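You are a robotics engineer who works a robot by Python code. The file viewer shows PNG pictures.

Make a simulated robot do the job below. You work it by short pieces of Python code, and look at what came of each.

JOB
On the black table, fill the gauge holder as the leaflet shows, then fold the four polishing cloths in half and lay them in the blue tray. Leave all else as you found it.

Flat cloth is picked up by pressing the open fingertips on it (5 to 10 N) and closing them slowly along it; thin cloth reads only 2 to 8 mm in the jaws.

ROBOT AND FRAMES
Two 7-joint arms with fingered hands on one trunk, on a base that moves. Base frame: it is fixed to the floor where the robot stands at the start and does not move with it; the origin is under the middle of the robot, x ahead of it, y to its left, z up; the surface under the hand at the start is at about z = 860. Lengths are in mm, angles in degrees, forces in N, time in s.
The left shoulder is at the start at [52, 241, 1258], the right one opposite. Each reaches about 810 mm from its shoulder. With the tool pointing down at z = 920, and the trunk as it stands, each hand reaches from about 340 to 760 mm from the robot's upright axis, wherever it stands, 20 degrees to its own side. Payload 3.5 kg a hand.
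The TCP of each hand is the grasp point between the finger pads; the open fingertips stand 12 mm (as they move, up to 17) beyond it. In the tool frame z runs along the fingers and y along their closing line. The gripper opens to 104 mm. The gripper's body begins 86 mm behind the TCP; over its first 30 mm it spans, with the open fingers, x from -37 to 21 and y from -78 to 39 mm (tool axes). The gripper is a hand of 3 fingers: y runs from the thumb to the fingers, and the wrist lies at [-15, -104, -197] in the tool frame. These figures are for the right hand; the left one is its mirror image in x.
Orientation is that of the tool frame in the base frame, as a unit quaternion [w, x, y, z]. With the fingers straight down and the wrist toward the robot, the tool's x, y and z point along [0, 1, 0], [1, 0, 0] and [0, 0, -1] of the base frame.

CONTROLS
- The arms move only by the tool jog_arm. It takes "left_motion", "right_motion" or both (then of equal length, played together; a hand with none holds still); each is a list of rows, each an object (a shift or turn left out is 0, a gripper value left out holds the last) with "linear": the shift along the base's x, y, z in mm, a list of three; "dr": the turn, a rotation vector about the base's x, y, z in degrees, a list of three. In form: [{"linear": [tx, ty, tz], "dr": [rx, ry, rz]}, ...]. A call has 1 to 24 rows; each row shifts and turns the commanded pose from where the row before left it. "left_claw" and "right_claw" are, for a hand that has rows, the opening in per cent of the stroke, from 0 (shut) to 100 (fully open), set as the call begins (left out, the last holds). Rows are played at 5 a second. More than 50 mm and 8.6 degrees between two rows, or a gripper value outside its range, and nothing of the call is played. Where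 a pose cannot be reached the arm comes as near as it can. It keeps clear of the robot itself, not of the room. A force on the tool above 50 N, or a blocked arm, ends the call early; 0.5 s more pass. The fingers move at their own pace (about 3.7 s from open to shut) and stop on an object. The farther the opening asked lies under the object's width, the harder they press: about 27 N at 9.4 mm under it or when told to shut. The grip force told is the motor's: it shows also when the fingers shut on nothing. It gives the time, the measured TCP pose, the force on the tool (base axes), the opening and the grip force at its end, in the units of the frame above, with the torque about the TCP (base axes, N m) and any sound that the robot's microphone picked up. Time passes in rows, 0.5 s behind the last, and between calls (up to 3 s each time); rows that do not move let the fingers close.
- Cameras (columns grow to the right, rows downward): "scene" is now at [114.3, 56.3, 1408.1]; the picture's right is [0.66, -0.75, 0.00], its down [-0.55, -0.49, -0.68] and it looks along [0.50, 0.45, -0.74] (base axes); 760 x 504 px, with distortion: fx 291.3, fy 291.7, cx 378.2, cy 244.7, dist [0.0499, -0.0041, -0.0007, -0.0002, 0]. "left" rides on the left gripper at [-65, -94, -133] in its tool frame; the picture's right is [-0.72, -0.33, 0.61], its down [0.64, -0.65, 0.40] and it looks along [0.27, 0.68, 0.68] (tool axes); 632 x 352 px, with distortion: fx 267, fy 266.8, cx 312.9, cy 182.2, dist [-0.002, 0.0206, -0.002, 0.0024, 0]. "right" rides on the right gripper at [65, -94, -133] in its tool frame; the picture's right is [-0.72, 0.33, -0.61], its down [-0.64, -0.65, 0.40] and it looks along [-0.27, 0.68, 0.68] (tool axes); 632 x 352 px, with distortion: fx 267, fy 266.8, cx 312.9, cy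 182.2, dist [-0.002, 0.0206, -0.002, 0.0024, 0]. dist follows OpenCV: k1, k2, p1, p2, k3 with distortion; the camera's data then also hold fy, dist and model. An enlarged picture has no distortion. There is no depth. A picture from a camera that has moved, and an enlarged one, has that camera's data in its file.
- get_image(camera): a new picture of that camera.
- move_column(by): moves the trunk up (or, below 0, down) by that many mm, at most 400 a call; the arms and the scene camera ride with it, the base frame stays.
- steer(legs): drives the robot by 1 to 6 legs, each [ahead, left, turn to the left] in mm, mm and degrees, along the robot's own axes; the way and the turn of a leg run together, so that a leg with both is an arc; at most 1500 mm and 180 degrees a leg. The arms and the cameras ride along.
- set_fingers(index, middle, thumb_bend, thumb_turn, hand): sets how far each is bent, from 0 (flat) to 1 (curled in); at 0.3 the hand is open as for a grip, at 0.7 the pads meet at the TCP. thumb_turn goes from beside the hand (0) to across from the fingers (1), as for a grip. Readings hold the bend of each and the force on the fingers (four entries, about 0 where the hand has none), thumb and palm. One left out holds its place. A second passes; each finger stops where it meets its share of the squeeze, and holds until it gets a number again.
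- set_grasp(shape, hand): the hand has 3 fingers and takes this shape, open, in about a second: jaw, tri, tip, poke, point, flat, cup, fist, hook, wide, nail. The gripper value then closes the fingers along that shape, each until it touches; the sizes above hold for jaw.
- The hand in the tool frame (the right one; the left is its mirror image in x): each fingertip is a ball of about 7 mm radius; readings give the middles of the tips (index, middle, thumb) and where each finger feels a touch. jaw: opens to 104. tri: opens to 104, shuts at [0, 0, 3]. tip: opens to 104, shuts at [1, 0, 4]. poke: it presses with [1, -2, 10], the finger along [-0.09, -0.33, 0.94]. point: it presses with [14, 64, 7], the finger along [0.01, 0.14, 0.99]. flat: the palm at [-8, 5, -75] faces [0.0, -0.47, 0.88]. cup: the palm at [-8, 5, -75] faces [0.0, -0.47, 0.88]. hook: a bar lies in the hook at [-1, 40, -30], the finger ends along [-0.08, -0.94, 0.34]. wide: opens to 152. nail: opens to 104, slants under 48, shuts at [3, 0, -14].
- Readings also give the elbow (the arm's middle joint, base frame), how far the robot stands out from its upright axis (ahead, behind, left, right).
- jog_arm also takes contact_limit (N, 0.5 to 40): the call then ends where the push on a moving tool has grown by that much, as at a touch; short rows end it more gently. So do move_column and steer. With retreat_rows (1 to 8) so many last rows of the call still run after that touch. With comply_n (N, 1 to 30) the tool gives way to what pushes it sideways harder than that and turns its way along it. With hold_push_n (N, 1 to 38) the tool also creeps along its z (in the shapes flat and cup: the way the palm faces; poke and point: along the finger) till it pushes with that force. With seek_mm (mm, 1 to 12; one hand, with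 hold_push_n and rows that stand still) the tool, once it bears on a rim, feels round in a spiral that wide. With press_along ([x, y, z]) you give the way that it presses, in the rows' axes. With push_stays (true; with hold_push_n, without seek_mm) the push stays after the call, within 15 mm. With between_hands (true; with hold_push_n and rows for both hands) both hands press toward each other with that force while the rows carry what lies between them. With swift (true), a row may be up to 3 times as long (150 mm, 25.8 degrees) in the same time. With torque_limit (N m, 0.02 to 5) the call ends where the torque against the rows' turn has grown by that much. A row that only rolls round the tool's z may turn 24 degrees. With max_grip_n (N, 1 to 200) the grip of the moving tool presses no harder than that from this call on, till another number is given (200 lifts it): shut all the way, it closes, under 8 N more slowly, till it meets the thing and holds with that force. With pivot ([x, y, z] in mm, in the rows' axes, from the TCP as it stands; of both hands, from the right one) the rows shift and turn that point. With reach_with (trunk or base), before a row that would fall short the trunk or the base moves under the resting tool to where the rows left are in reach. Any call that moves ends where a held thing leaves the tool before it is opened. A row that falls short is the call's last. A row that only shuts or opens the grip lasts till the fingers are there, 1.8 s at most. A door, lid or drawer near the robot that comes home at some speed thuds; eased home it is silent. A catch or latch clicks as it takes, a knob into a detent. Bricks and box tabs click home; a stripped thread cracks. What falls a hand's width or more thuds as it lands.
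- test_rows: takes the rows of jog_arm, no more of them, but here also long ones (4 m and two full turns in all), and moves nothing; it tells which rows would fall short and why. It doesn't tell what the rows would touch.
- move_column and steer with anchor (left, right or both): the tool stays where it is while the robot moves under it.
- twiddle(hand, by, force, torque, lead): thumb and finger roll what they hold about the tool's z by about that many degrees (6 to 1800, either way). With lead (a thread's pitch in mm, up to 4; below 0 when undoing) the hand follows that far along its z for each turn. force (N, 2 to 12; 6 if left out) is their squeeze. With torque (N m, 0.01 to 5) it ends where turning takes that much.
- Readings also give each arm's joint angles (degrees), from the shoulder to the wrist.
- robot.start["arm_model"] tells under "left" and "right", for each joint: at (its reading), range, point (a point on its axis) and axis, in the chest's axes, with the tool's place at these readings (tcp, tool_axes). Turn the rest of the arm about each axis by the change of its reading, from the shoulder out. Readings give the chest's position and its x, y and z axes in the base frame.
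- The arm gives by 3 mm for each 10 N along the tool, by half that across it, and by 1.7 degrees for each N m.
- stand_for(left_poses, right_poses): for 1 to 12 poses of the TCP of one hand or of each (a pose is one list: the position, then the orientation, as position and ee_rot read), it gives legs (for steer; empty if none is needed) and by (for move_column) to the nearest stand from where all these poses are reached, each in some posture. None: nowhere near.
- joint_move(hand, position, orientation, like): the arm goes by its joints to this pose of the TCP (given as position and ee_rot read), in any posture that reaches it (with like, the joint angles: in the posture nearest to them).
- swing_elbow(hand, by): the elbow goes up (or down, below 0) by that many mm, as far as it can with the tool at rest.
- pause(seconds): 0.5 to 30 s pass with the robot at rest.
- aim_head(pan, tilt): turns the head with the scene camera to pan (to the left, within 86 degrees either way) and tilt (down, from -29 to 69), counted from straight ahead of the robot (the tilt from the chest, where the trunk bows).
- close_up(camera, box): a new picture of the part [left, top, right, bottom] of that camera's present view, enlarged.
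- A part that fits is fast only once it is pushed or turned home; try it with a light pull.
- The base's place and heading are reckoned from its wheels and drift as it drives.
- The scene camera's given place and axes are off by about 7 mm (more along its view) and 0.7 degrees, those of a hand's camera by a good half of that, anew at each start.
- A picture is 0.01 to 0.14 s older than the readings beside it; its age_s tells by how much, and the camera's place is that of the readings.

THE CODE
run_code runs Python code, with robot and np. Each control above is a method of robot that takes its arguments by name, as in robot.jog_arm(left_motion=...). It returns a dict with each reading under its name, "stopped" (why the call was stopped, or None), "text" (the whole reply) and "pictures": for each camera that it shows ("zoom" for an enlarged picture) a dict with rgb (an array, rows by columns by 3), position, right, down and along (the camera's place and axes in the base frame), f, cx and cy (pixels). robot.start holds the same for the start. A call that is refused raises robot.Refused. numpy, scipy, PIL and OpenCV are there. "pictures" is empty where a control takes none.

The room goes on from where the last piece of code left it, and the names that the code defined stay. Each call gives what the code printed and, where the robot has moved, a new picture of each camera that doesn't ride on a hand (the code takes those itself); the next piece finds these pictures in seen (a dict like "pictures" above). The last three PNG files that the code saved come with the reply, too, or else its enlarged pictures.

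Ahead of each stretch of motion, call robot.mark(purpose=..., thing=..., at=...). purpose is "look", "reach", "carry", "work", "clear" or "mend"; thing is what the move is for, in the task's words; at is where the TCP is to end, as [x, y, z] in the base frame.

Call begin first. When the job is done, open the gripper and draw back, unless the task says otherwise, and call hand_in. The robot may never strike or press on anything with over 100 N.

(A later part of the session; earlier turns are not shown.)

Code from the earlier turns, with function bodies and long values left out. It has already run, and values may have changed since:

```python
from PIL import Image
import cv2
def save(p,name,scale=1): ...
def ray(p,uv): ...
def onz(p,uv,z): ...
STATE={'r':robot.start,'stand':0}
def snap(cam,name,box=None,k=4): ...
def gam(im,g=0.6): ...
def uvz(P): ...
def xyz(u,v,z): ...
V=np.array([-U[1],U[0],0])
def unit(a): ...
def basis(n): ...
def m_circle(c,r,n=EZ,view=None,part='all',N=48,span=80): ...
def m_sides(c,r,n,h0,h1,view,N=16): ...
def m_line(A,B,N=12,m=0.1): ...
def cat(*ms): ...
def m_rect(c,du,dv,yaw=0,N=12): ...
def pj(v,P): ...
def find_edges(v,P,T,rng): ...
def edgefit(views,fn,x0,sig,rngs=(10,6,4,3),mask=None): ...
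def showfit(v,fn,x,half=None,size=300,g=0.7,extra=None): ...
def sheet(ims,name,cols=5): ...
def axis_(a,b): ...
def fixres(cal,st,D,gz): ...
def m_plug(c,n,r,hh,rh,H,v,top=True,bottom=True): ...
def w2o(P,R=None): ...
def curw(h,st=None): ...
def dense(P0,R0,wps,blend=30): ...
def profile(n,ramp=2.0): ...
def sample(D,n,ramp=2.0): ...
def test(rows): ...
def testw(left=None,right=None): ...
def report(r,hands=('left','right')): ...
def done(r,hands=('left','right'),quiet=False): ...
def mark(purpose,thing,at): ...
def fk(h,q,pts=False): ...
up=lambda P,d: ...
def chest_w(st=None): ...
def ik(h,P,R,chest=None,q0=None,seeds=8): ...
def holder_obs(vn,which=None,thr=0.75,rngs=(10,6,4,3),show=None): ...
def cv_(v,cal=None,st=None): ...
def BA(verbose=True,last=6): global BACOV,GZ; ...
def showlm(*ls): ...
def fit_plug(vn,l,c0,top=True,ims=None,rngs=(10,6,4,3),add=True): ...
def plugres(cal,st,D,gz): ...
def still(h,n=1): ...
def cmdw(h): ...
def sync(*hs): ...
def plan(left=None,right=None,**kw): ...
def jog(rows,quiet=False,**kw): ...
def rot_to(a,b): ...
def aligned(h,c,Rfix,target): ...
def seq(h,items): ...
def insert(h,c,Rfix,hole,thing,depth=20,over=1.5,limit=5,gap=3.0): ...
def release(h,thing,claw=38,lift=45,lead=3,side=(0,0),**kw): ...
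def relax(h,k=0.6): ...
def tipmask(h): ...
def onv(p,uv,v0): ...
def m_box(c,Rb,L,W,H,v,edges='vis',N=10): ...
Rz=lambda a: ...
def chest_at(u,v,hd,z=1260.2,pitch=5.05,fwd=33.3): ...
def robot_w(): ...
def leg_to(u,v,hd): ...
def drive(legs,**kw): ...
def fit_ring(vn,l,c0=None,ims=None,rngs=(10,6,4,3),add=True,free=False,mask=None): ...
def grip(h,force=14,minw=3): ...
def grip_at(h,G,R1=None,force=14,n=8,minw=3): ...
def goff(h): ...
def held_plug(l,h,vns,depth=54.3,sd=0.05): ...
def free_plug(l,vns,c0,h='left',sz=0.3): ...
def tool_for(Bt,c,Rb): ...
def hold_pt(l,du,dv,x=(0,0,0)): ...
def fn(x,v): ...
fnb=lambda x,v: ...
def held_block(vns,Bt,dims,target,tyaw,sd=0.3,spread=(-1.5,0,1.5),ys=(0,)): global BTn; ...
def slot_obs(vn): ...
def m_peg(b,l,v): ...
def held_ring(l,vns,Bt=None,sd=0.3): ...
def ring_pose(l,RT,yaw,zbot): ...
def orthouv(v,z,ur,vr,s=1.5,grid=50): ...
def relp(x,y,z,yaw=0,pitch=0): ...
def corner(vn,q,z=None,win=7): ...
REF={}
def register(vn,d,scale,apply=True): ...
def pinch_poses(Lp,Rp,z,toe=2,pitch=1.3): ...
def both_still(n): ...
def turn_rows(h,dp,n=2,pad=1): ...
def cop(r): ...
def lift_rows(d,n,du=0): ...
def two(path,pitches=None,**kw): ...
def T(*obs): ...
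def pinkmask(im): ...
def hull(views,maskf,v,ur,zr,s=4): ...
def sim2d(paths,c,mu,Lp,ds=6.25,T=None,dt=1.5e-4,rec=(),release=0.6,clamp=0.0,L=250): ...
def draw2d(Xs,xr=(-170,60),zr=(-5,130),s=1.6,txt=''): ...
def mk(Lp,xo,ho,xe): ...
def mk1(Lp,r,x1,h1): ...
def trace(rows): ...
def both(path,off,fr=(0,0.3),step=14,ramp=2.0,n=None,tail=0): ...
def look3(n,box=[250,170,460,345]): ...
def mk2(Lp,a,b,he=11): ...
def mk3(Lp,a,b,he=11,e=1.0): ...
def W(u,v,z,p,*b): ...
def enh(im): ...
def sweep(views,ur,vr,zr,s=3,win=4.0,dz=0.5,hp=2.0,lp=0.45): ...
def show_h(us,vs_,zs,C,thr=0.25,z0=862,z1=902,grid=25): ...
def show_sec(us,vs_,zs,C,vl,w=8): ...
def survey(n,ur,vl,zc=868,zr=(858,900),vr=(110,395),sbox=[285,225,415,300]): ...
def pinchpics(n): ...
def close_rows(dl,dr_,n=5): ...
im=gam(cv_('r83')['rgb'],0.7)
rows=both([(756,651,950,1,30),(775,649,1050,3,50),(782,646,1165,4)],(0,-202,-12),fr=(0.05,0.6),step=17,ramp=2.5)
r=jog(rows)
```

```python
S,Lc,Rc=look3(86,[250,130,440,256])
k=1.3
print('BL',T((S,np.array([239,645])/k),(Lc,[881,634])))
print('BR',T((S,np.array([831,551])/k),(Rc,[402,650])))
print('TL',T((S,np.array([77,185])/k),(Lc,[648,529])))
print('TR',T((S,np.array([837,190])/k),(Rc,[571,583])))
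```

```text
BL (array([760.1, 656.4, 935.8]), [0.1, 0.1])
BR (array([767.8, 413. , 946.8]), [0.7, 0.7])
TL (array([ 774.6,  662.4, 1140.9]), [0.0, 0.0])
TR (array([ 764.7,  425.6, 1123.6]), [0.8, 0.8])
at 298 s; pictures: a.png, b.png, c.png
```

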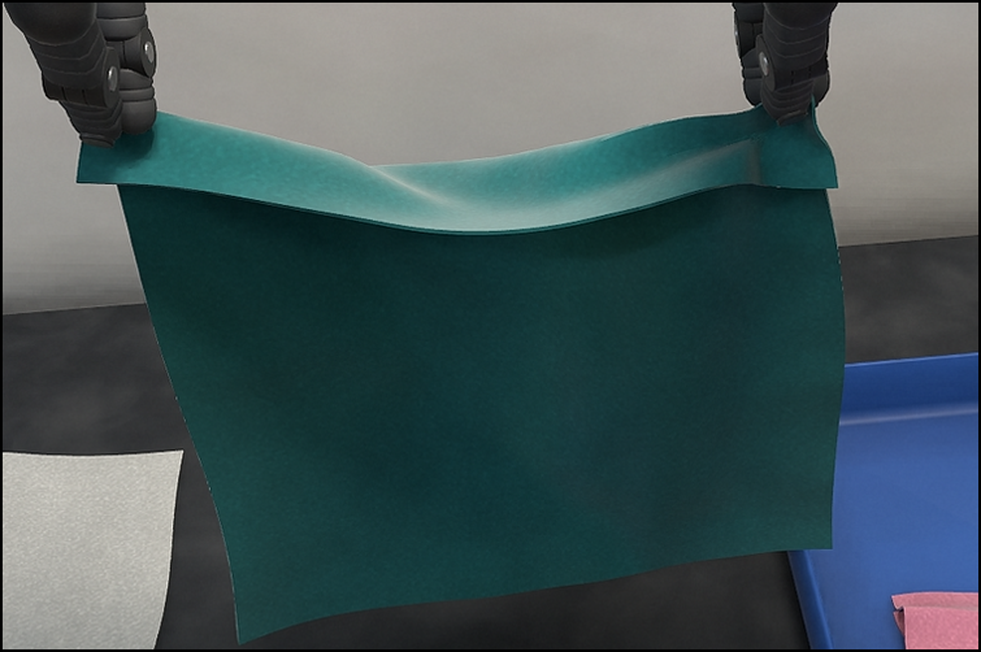

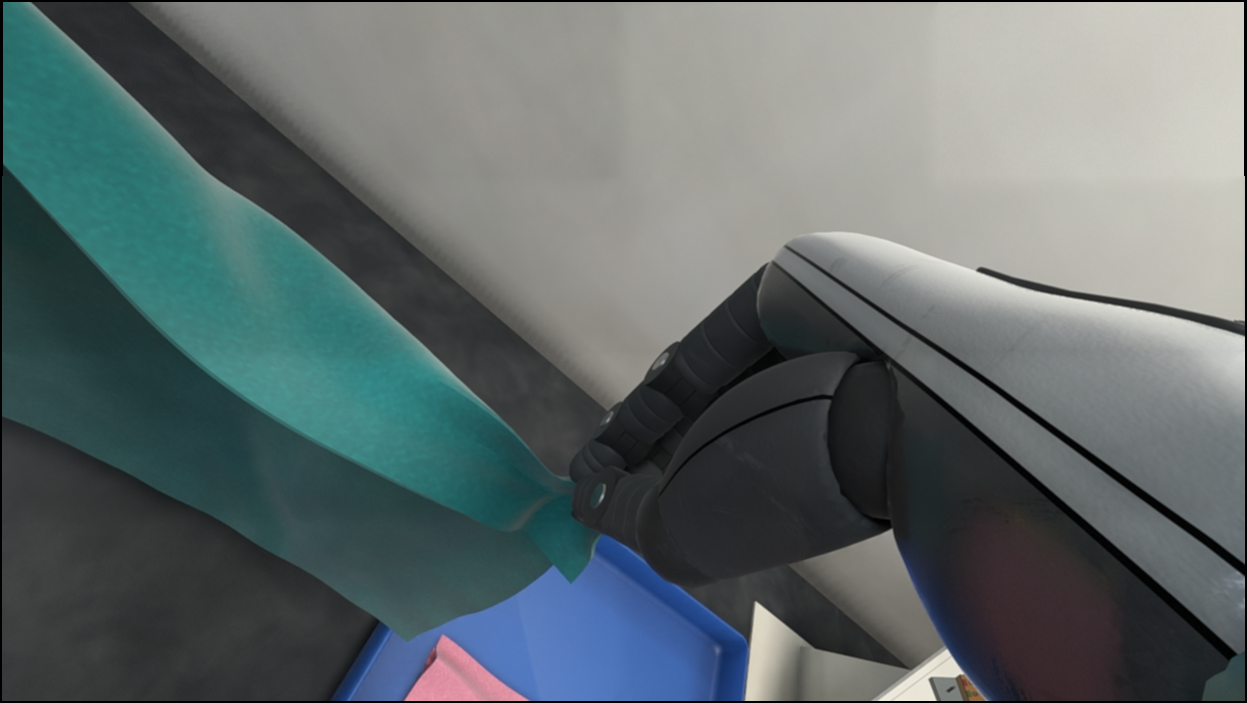

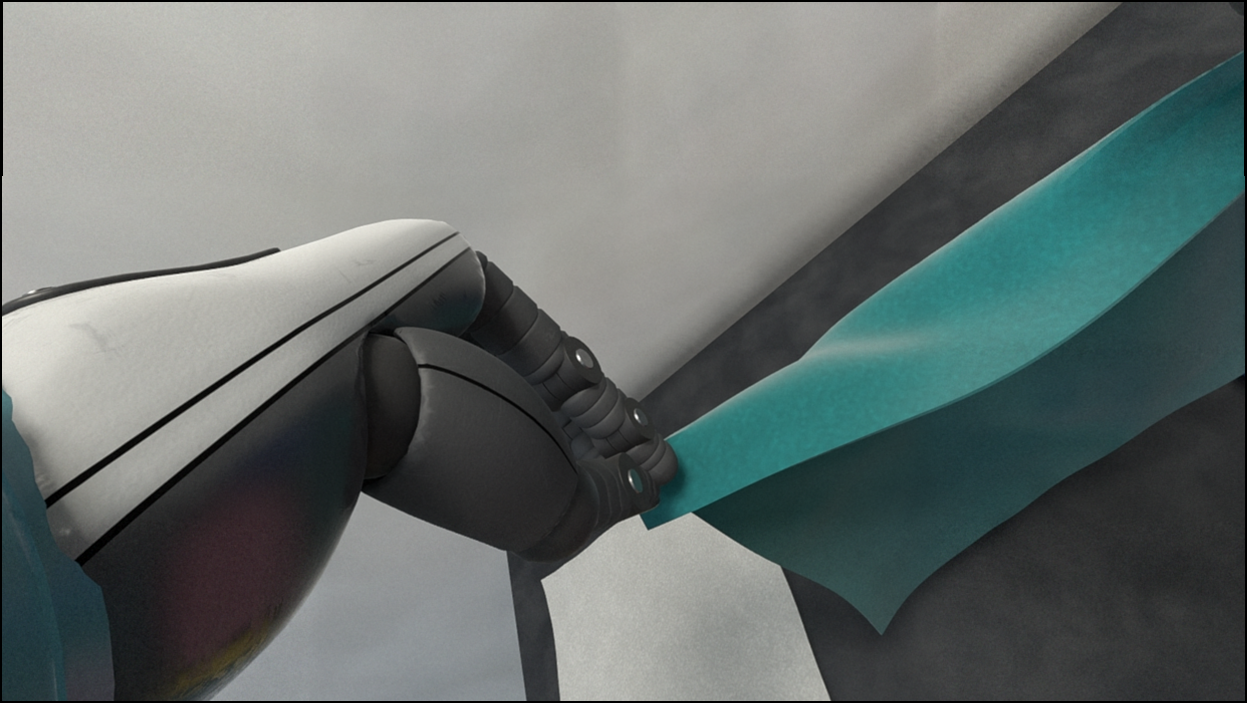

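```python
p,h=robot_w();mid=(uvz(curw('left')[0])+uvz(curw('right')[0]))/2
leg=leg_to(222,258+uvz(p)[1]-mid[1],0);print(uvz(p),leg)
mark('carry','teal polishing cloth',xyz(786,357,1165))
r=drive([leg])
v=snap('scene','s87',[0,130,560,360],3);S=cv_('s87');save(S,'a.png',1)
print({k:pj(S,np.array(P)).round(0).tolist() for k,P in REF.items() if k[0] not in 'p'})
```

```text
[216.9 542.5   0. ] [5.5, -286.5, 0.2]
t 301.1 stopped: None
  left P [ 563.7  651.5 1164.8] uvz [ 788.1  348.1 1164.8] yaw/pitch/roll [25.6  3.5 -0.1] F [0.3, -0.5, 0.6] w 0.9 grip 19.4 ff [0.1, 0.0, 0.0, 0.0, 0.0, 0.0]
     q [86.8, 24.1, -60.2, 97.4, 47.1, -98.6, 58.1] elbow [256.0, 770.0, 1231.0]
  right P [ 651.1  469.  1152.6] uvz [ 789.1  145.8 1152.6] yaw/pitch/roll [25.2  3.8 -0.2] F [-0.2, -0.1, 0.0] w 0.0 grip 20.0 ff [0.0, 0.1, 0.0, 0.1, 0.0, 0.0]
     q [99.2, 28.8, -79.7, 98.2, 57.4, -86.6, 67.5] elbow [547.0, 131.0, 1284.0]
robot uv [227.2 247.6   0. ] heading 0.2 chest [125.3, 332.1, 1260.1]
{'wBL': [167.0, 309.0], 'wBR': [467.0, 297.0], 'tBL': [504.0, 291.0], 'tFL': [396.0, 550.0], 'wFR': [315.0, 560.0], 'yBR': [299.0, 614.0], 'yBL': [-126.0, 666.0], 'wFL': [-68.0, 587.0], 'tBR': [793.0, 259.0], 'tFR': [768.0, 498.0], 'foot': [1199.0, 195.0], 'tabBL': [187.0, 230.0]}
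at 302 s; pictures: scene, a.png
```

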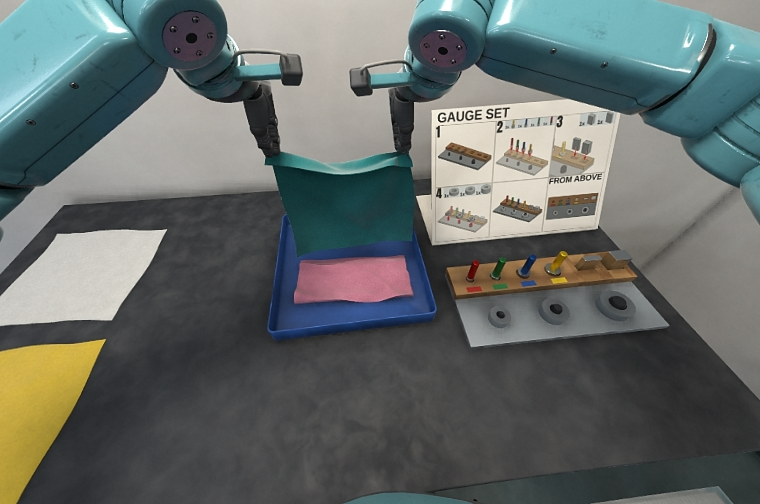

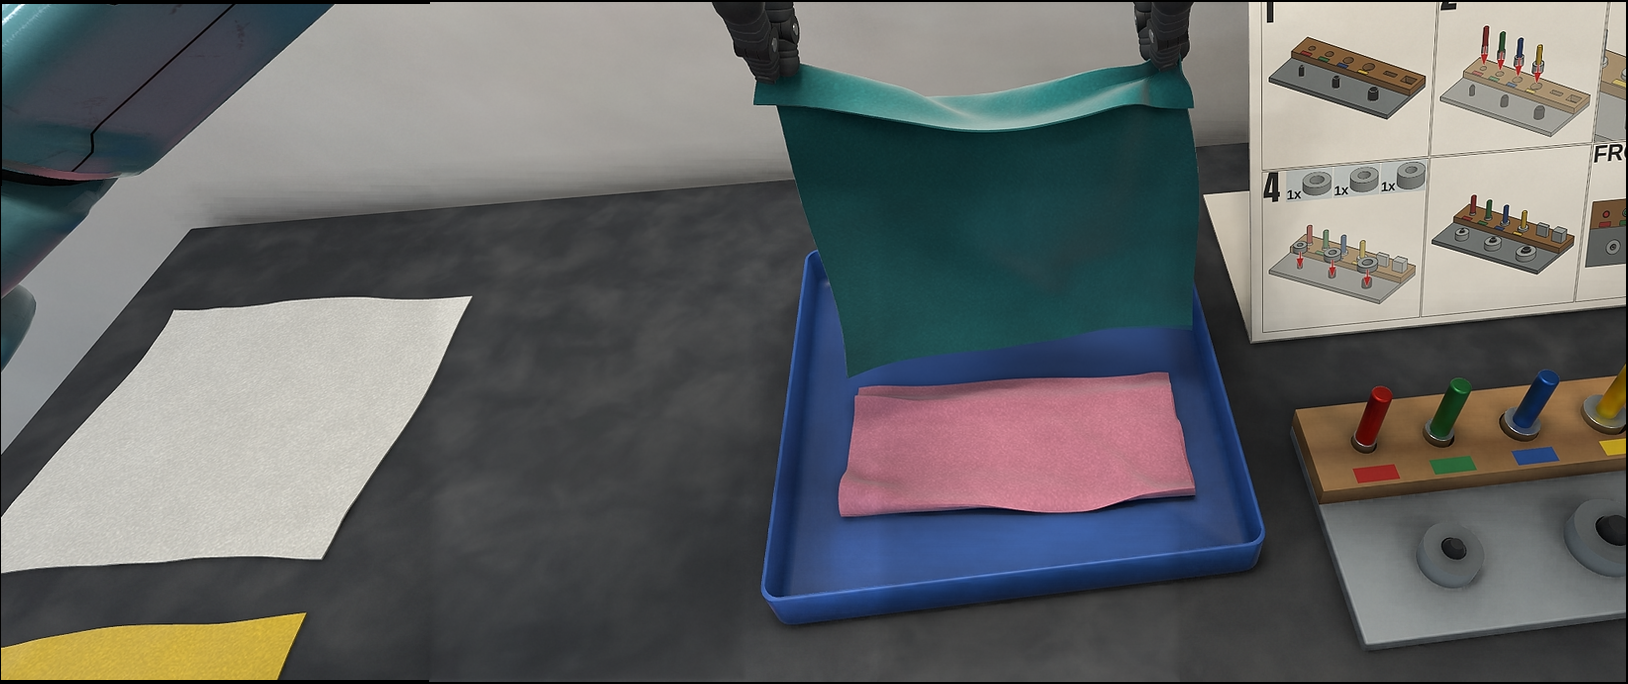

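```python
register('s87',{'wBL':(173,310),'wBR':(472,297),'wFR':(322,559),'yBR':(306,613),'tabBL':(192,229),'foot':(1203,195)},1)
S=cv_('s87')
REF['leafFL']=onz(S,np.array([1251,342.]),862);print(uvz(REF['leafFL']))
print(uvz(curw('left')[0]),uvz(curw('right')[0]),uvz(robot_w()[0]))
for q in [(764,592),(1263,538),(808,253)]: print('rim',uvz(onz(S,np.array(q,float),895)))
full=snap('scene','s88',[400,80,640,260],3);F=cv_('s88');save(F,'a.png',1.3)
```

```text
stand 7 [1.37, -1.16, 0.34] -> [-0.71, 2.09, 0.34] {'wBL': [-0.8, -2.1], 'wBR': [0.2, -0.3], 'wFR': [0.0, 0.2], 'yBR': [0.4, 0.3], 'tabBL': [0.1, 1.8], 'foot': [-0.1, -0.2]}
[816.2  52.1 862. ]
[ 787.6  351.9 1164.8] [ 788.6  149.6 1152.6] [226.7 251.4   0. ]
rim [628.2 415.4 895. ]
rim [622.8  98.5 895. ]
rim [939.3 413.2 895. ]
at 302 s; pictures: a.png
```

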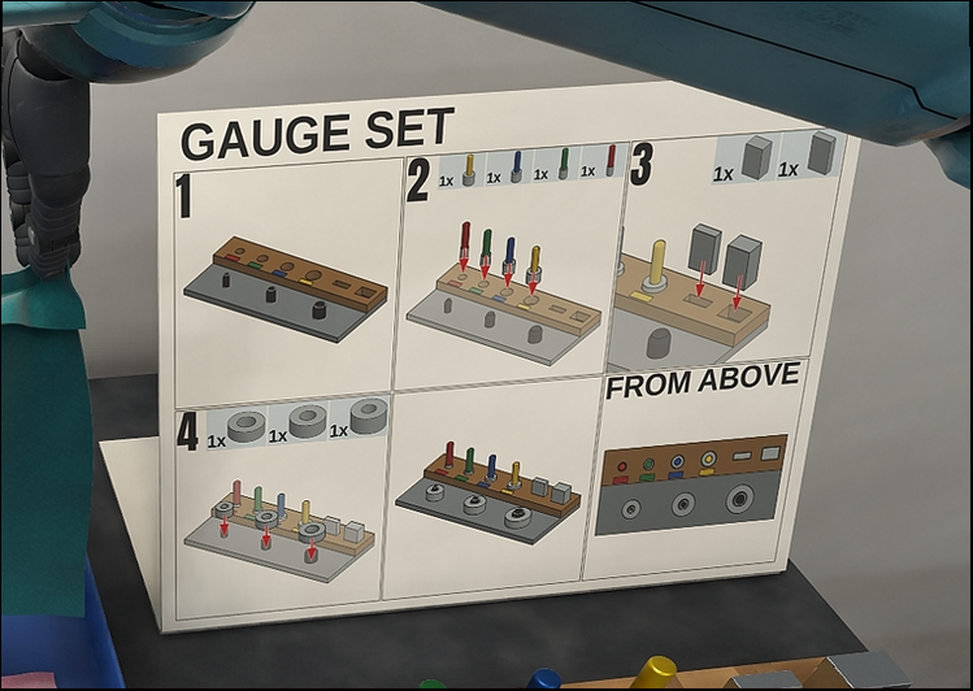

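```python
c,d=ray(F,np.array([157,114])/1.3);d=d[0];t=(52-c@V)/(d@V);LT=uvz(c+t*d);print('leaflet top left',LT)
rows=both([(808,359,1122,4,20),(822,359,1096,5,12),(851,359,1070,6,15),(934,359,985,9)],(0,-205,-22),fr=(0,0.22),step=14)
print(len(rows['left_motion']),test(rows));trace(rows)
cc,Rcc=chest_w();q=np.array(STATE['r']['right_joint angles'])
for w in [(851,154,1048,6),(900,154,997,8),(934,154,963,9),(880,154,915,5),(850,154,884,0)]:
    o=ik('right',*W(*w),q0=q);q=o[2];J=uvz(fk('right',q,True)[2]@Rcc.T+cc)
    pts=np.array([J[3]+(J[6]-J[3])*s for s in np.linspace(0,1,21)]);edge=np.array([np.array([816,52,862])+(LT-[816,52,862])*s+[0,-k,0] for s in np.linspace(0,1,21) for k in(0,40,80,120)])
    print(w,o[:2],J[3].round(0),J[6].round(0),np.linalg.norm(pts[:,None]-edge[None],axis=2).min().round(0))
```

```text
leaflet top left [ 963.5   52.  1125.5]
19 every row is in reach
[(790, 1161, 1, -12, 203), (794, 1150, 1, -14, 203), (800, 1138, 0, -18, 205), (806, 1126, 0, -21, 206), (812, 1114, 0, -22, 206), (819, 1102, 0, -22, 206), (827, 1092, 0, -22, 206), (837, 1083, 0, -22, 206), (847, 1074, 0, -22, 206), (857, 1064, 0, -22, 206), (866, 1055, 0, -22, 206), (875, 1045, 0, -22, 206), (885, 1035, 0, -22, 206), (894, 1026, 0, -22, 206), (904, 1016, 0, -22, 206), (913, 1006, 0, -22, 206), (923, 997, 0, -22, 206), (931, 988, 0, -22, 206), (934, 985, 0, -22, 206)]
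(851, 154, 1048, 6) (np.float64(0.0), np.float64(42.5)) [ 561.  -86. 1221.] [ 764.  139. 1193.] 225.0
(900, 154, 997, 8) (np.float64(0.0), np.float64(39.2)) [ 561.  -48. 1173.] [ 808.  139. 1139.] 167.0
(934, 154, 963, 9) (np.float64(0.0), np.float64(31.5)) [ 563.   -9. 1164.] [ 840.  139. 1103.] 131.0
(880, 154, 915, 5) (np.float64(0.0), np.float64(37.5)) [ 545.  -40. 1128.] [ 796.  139. 1061.] 144.0
(850, 154, 884, 0) (np.float64(0.0), np.float64(38.6)) [ 538.  -45. 1116.] [ 779.  139. 1037.] 147.0
at 302 s; pictures: scene
```

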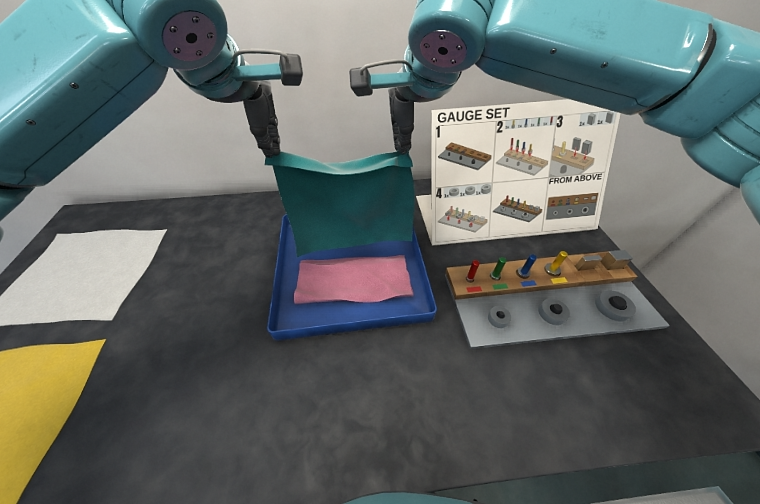

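```python
mark('work','teal polishing cloth',xyz(934,359,985))
r=jog(rows)
S,Lc,Rc=look3(89,[250,150,460,345])
```

```text
t 305.9 stopped: None
  left P [691.  723.7 984.5] uvz [934.  359.  984.5] yaw/pitch/roll [25.3  8.9 -0.1] F [0.0, -0.4, 1.0] w 0.9 grip 19.5 ff [0.0, 0.1, 0.1, 0.1, 0.0, 0.0]
     q [74.8, 10.6, -66.3, 52.1, 31.6, -56.8, 45.2] elbow [288.0, 707.0, 1165.0]
  right P [778.6 538.4 962.6] uvz [934.  154.  962.6] yaw/pitch/roll [25.6  8.9  0.1] F [-0.9, 0.1, 0.1] w 0.0 grip 19.9 ff [0.1, 0.1, 0.0, 0.0, 0.0, 0.0]
     q [80.9, 9.7, -86.0, 48.2, 42.1, -49.2, 54.9] elbow [520.0, 227.0, 1186.0]
  extra {"left joints allow a turn about the tool's z of": [40.0, -40.0], "right joints allow a turn about the tool's z of": [30.0, -30.0]}
at 306 s; pictures: scene, a.png, b.png, c.png
```

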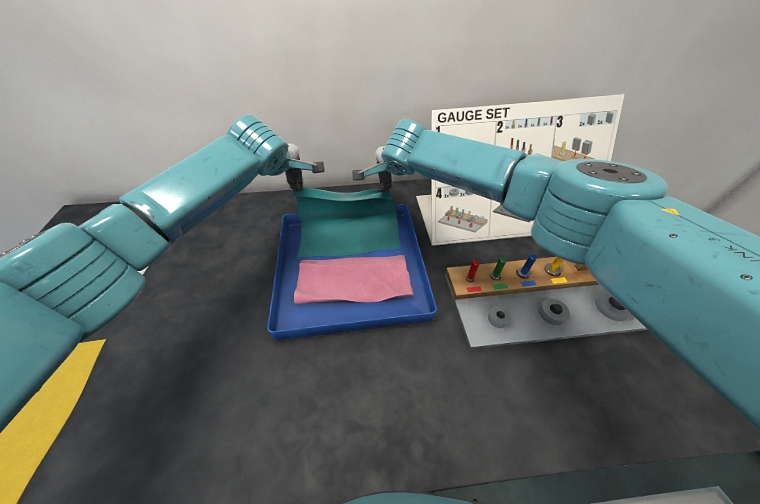

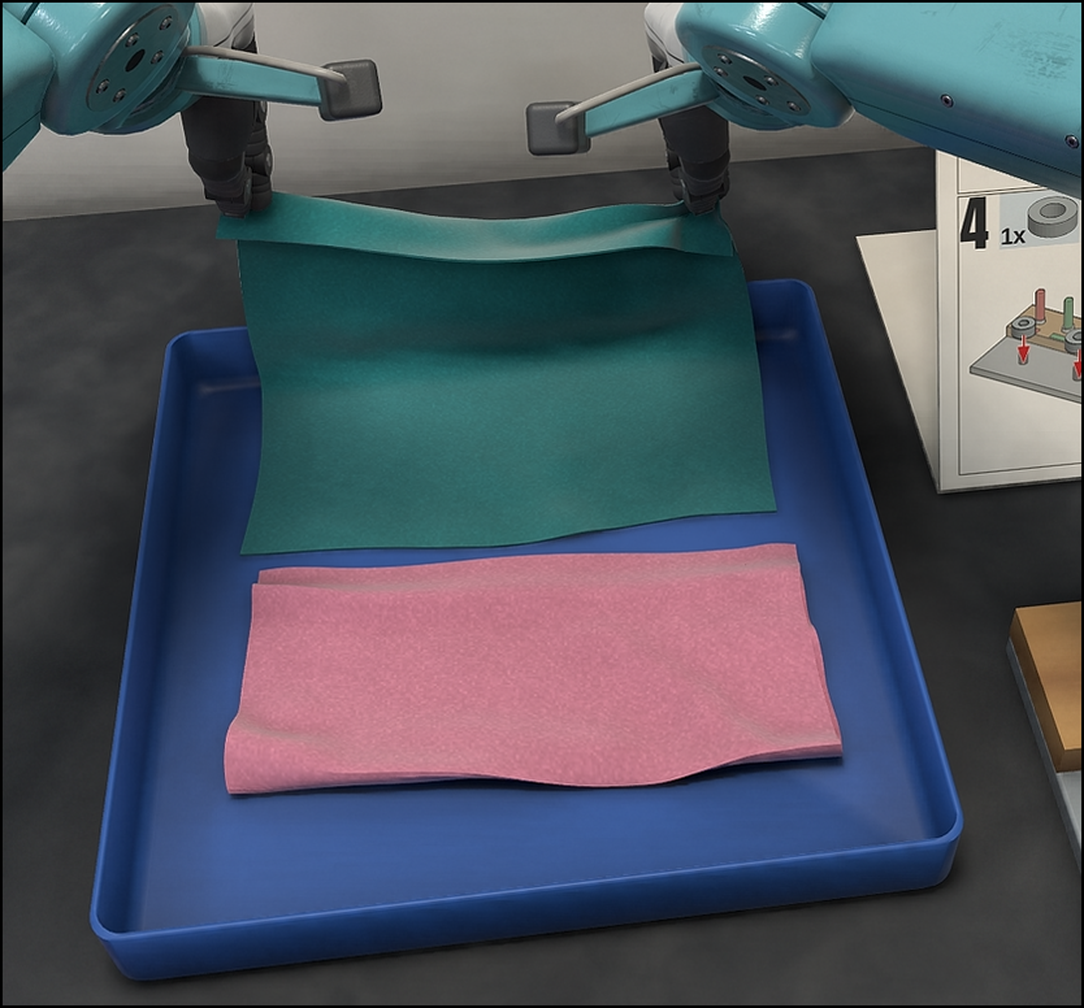

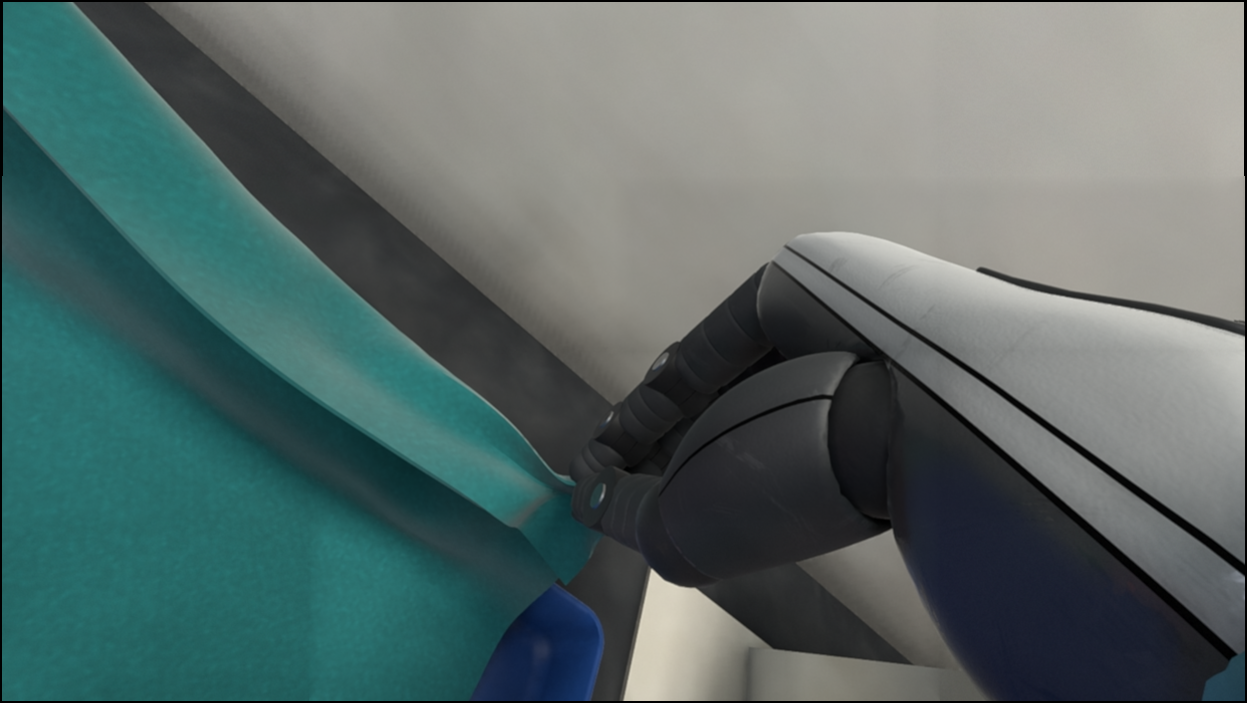

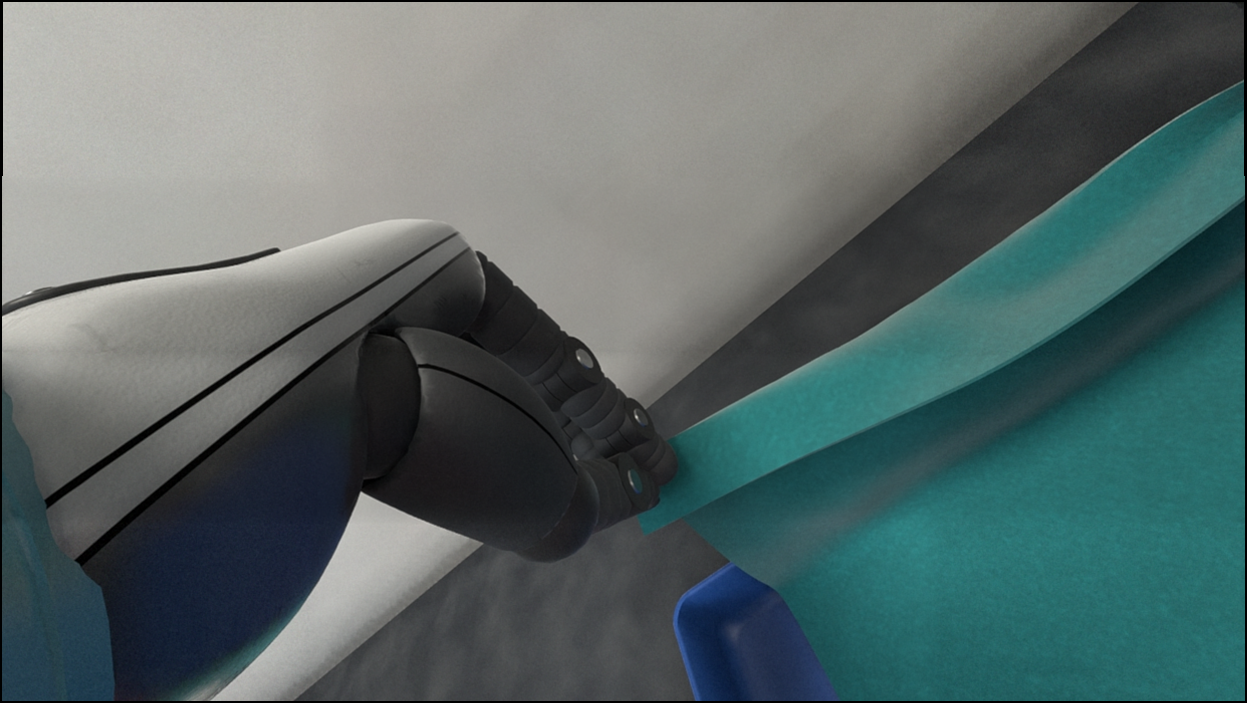

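```python
k=1.3
for q in [(241,554),(380,549),(510,542),(640,522),(776,511)]: print(uvz(onz(S,np.array(q)/k,866)).round(1))
print('TL',T((S,np.array([216,238])/k),(Lc,[647,535])))
print('TR',T((S,np.array([733,256])/k),(Rc,[567,584])))
snap('right','r90',[0,0,330,352],4);snap('left','l90',[290,0,632,352],4);snap('scene','s90',[285,175,415,265],6)
SW=sweep([cv_(k_+'90') for k_ in 'lrs'],(860,960),(150,360),(858,990),win=2.5,hp=1.2,lp=0.35,dz=1,s=2.5)
sheet([cv2.resize(i,None,fx=0.8,fy=0.8,interpolation=cv2.INTER_AREA) for i in show_sec(*SW,[320,280,240,200],w=8)],'b.png',4)
```

```text
[819.6 379.5 866. ]
[813.9 316.3 866. ]
[809.9 256.8 866. ]
[813.7 196.  866. ]
[811.6 132.  866. ]
TL (array([925.1, 375.1, 964.6]), [0.1, 0.1])
TR (array([917.9, 136.7, 932.8]), [0.4, 0.4])
at 306 s; pictures: b.png
```

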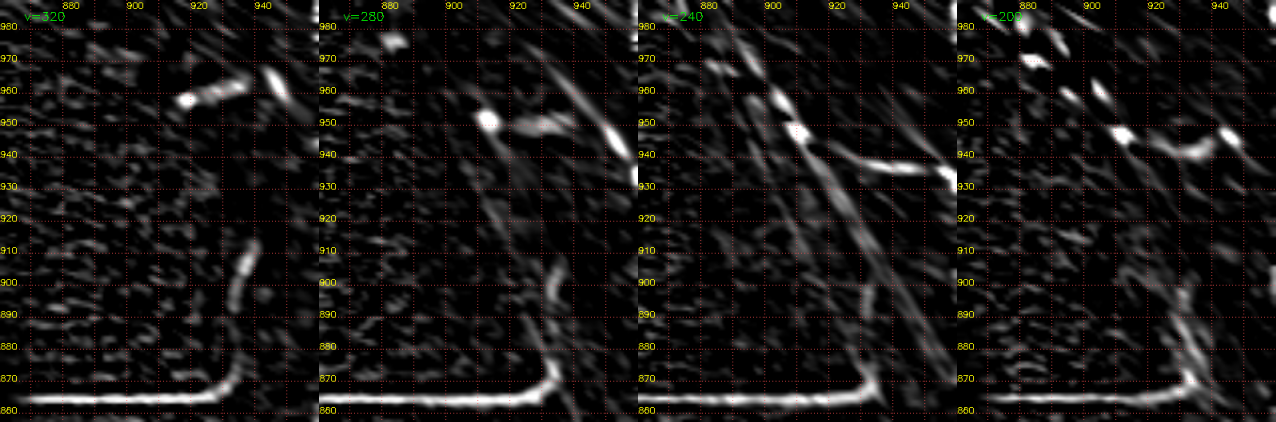

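```python
rows=plan([W(897,360,947,4,20),W(862,361.5,913,-3,15),W(843,362,901,-6,9),W(844,362,884,-3)],[W(897,154.5,930,4,20),W(863,155.5,909,-3,15),W(845,155.5,903,-6,9),W(850,155.5,884,-3)],step=12)
print(len(rows['left_motion']),test(rows));trace(rows)
mark('work','teal polishing cloth',xyz(844,362,884))
r=jog(rows)
S,Lc,Rc=look3(91,[250,150,460,345])
```

```text
14 every row is in reach
[(931, 982, 0, -22, 206), (924, 975, 0, -20, 206), (916, 967, 0, -19, 206), (908, 959, 1, -18, 206), (900, 951, 1, -16, 206), (892, 943, 1, -14, 206), (884, 935, 0, -12, 206), (876, 927, 0, -10, 206), (868, 919, -1, -7, 206), (859, 911, -1, -4, 206), (850, 905, 0, -2, 206), (844, 897, 3, -1, 207), (844, 888, 5, 0, 207), (844, 884, 6, 0, 207)]
t 309.4 stopped: None
  left P [608.9 687.4 884. ] uvz [844.3 361.3 884. ] yaw/pitch/roll [25.2 -2.9 -0.1] F [-0.5, -0.5, 0.9] w 0.9 grip 20.1 ff [0.0, 0.1, 0.0, 0.0, 0.0, 0.1]
     q [65.0, 17.3, -70.8, 66.0, 34.1, -63.2, 51.8] elbow [251.0, 727.0, 1118.0]
  right P [702.  504.1 883.6] uvz [850.1 155.7 883.6] yaw/pitch/roll [25.3 -3.2 -0. ] F [0.0, 0.5, -0.2] w 0.0 grip 20.2 ff [0.1, 0.0, 0.0, 0.0, 0.0, 0.1]
     q [74.6, 15.1, -88.3, 61.5, 44.8, -57.1, 59.7] elbow [520.0, 195.0, 1155.0]
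  extra {"left joints allow a turn about the tool's z of": [60.0, -50.0], "right joints allow a turn about the tool's z of": [50.0, -60.0]}
at 309 s; pictures: scene, a.png, b.png, c.png
```

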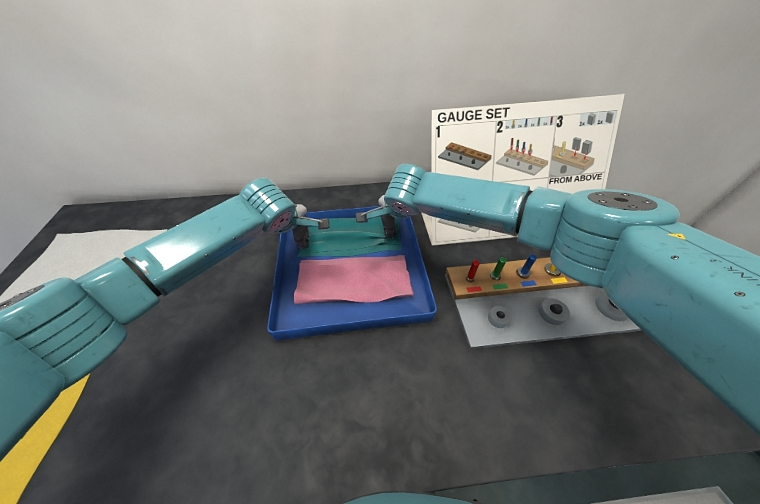

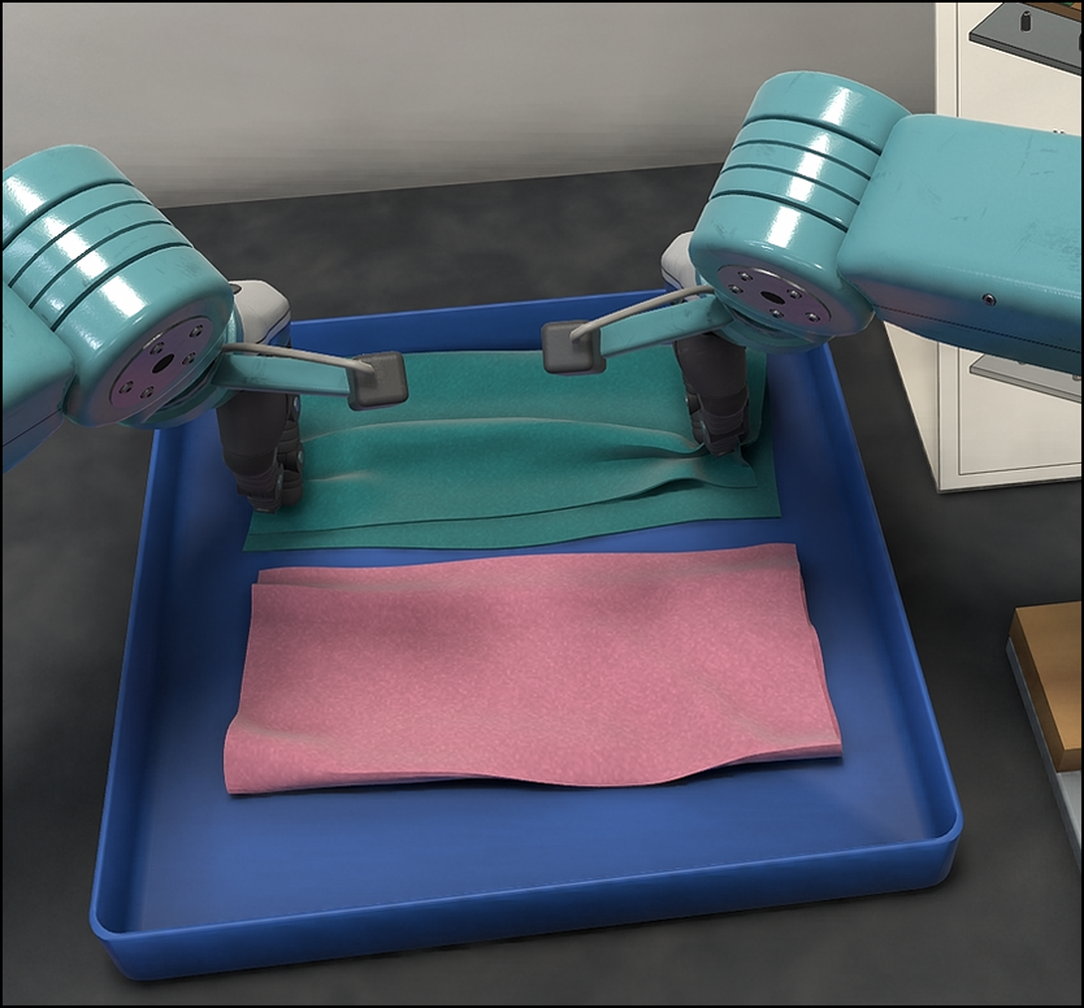

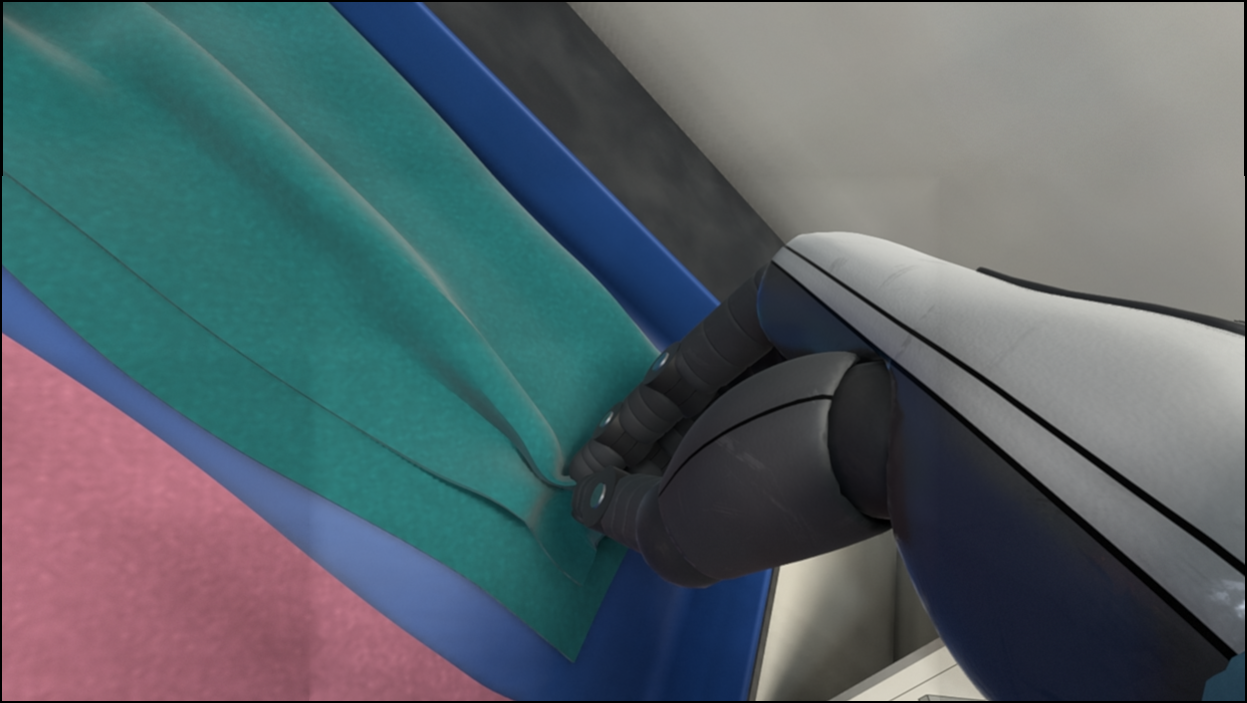

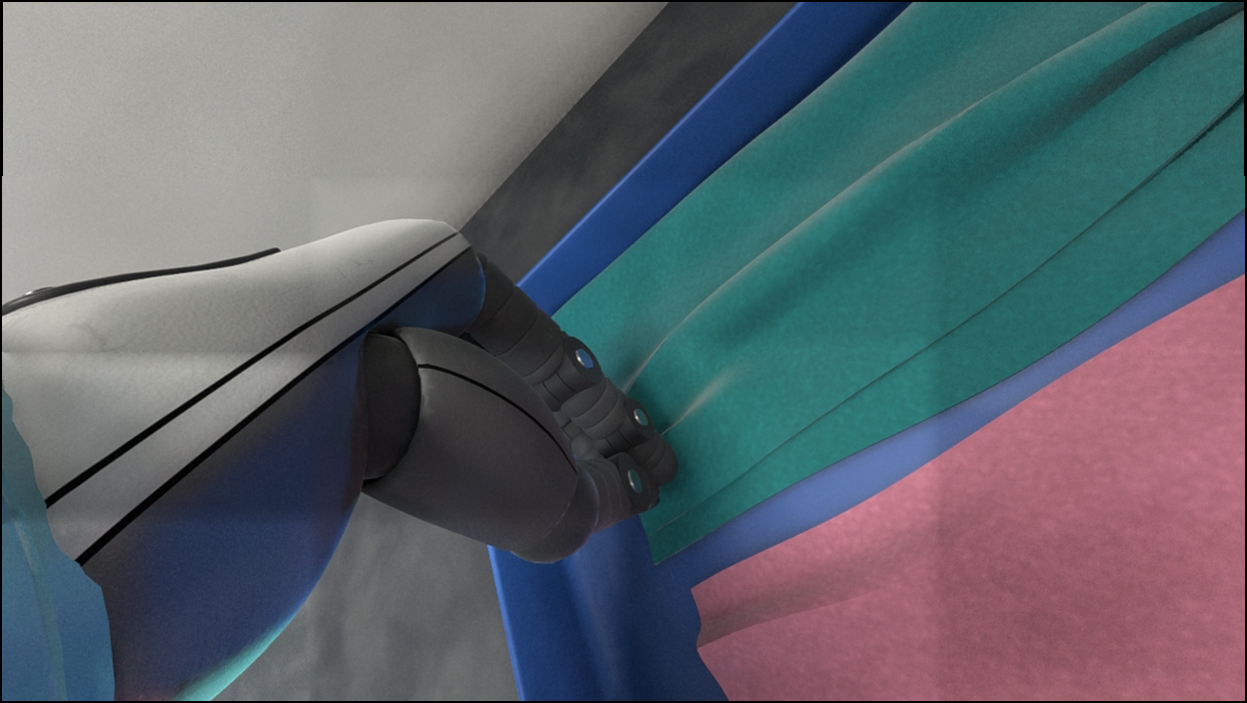

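```python
survey(92,(795,945),[340,310,280,250,220,190,175,160],zc=867,sbox=[285,195,415,265])
```

```text
at 309 s; pictures: b.png, a.png
```

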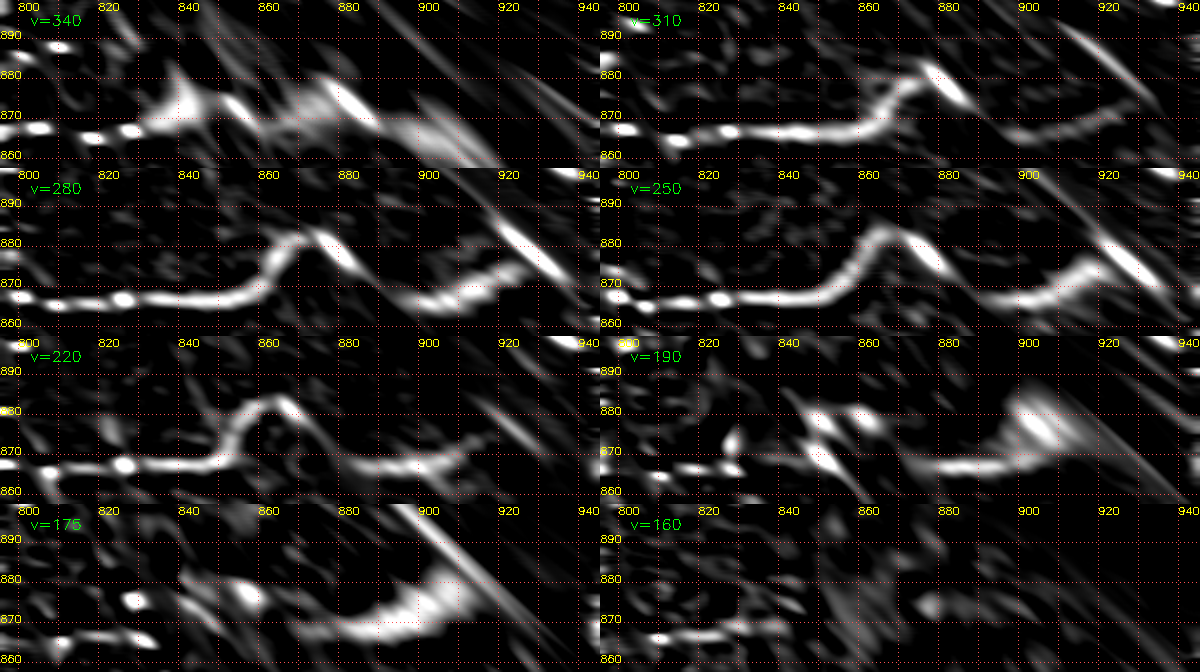

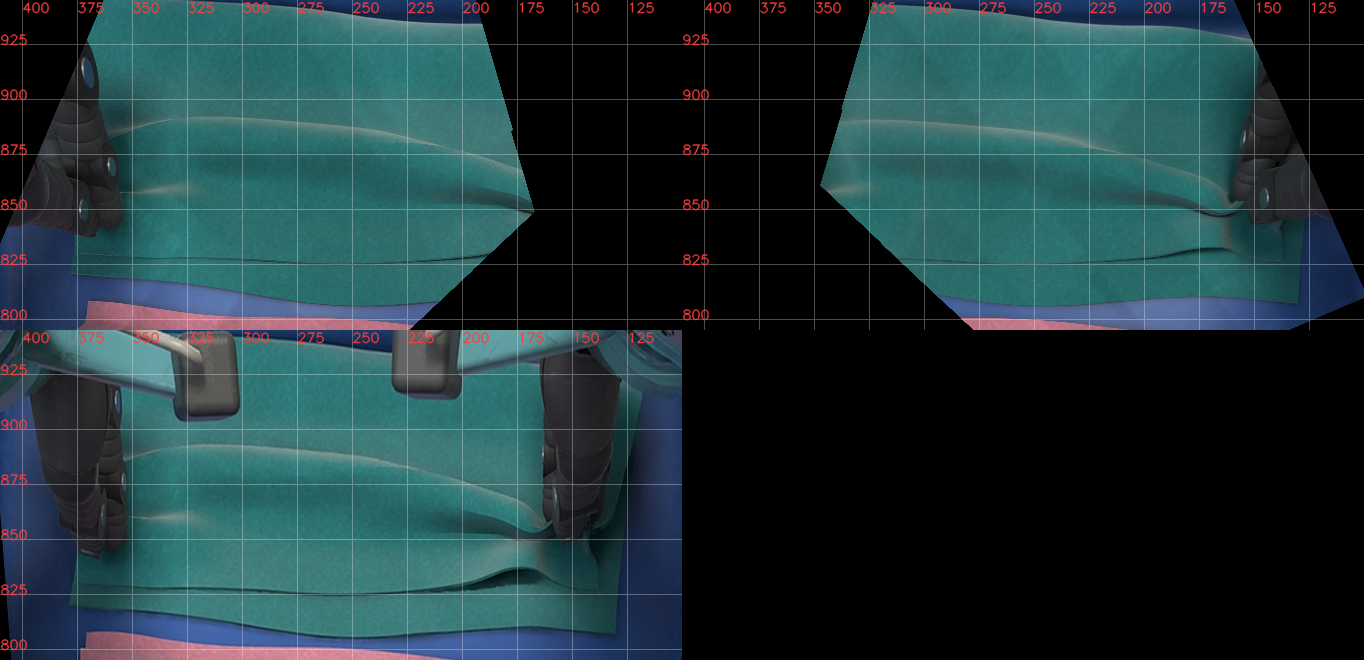

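```python
rows=plan([W(835,363,884,-2)],[W(838,154,884,-2)],n=3,ramp=1.2)
mark('work','teal polishing cloth',xyz(835,363,884))
r=jog(rows,quiet=True)
rows=plan([W(835,363,912,-1,14),W(826,361,945,0.3)],[W(838,154,912,-1,14),W(826,153,945,0.3)],step=16,lead=4,ramp=1.8)
mark('clear','teal polishing cloth',xyz(826,361,945))
r=jog(rows,left_claw=22,right_claw=22)
S,Lc,Rc=look3(93,[250,150,460,345])
```

```text
t 313.8 stopped: None
  left P [592.5 679.8 945.5] uvz [826.2 361.4 945.5] yaw/pitch/roll [25.3  0.2  0.1] F [0.1, -0.4, 0.1] w 20.7 grip 0.0 ff [0.0, 0.0, 0.1, 0.1, 0.0, 0.1]
     q [66.7, 22.9, -68.5, 82.2, 32.5, -73.1, 56.2] elbow [236.0, 752.0, 1131.0]
  right P [681.8 491.3 944.9] uvz [826.4 152.8 944.9] yaw/pitch/roll [25.3  0.1  0.1] F [-0.4, 0.2, -0.5] w 23.8 grip 0.0 ff [0.0, 0.0, 0.1, 0.0, 0.0, 0.1]
     q [78.8, 23.2, -87.6, 81.1, 41.7, -66.3, 67.5] elbow [536.0, 157.0, 1179.0]
  extra {"left joints allow a turn about the tool's z of": [90.0, -80.0], "right joints allow a turn about the tool's z of": [70.0, -90.0]}
at 314 s; pictures: scene, a.png, b.png, c.png
```

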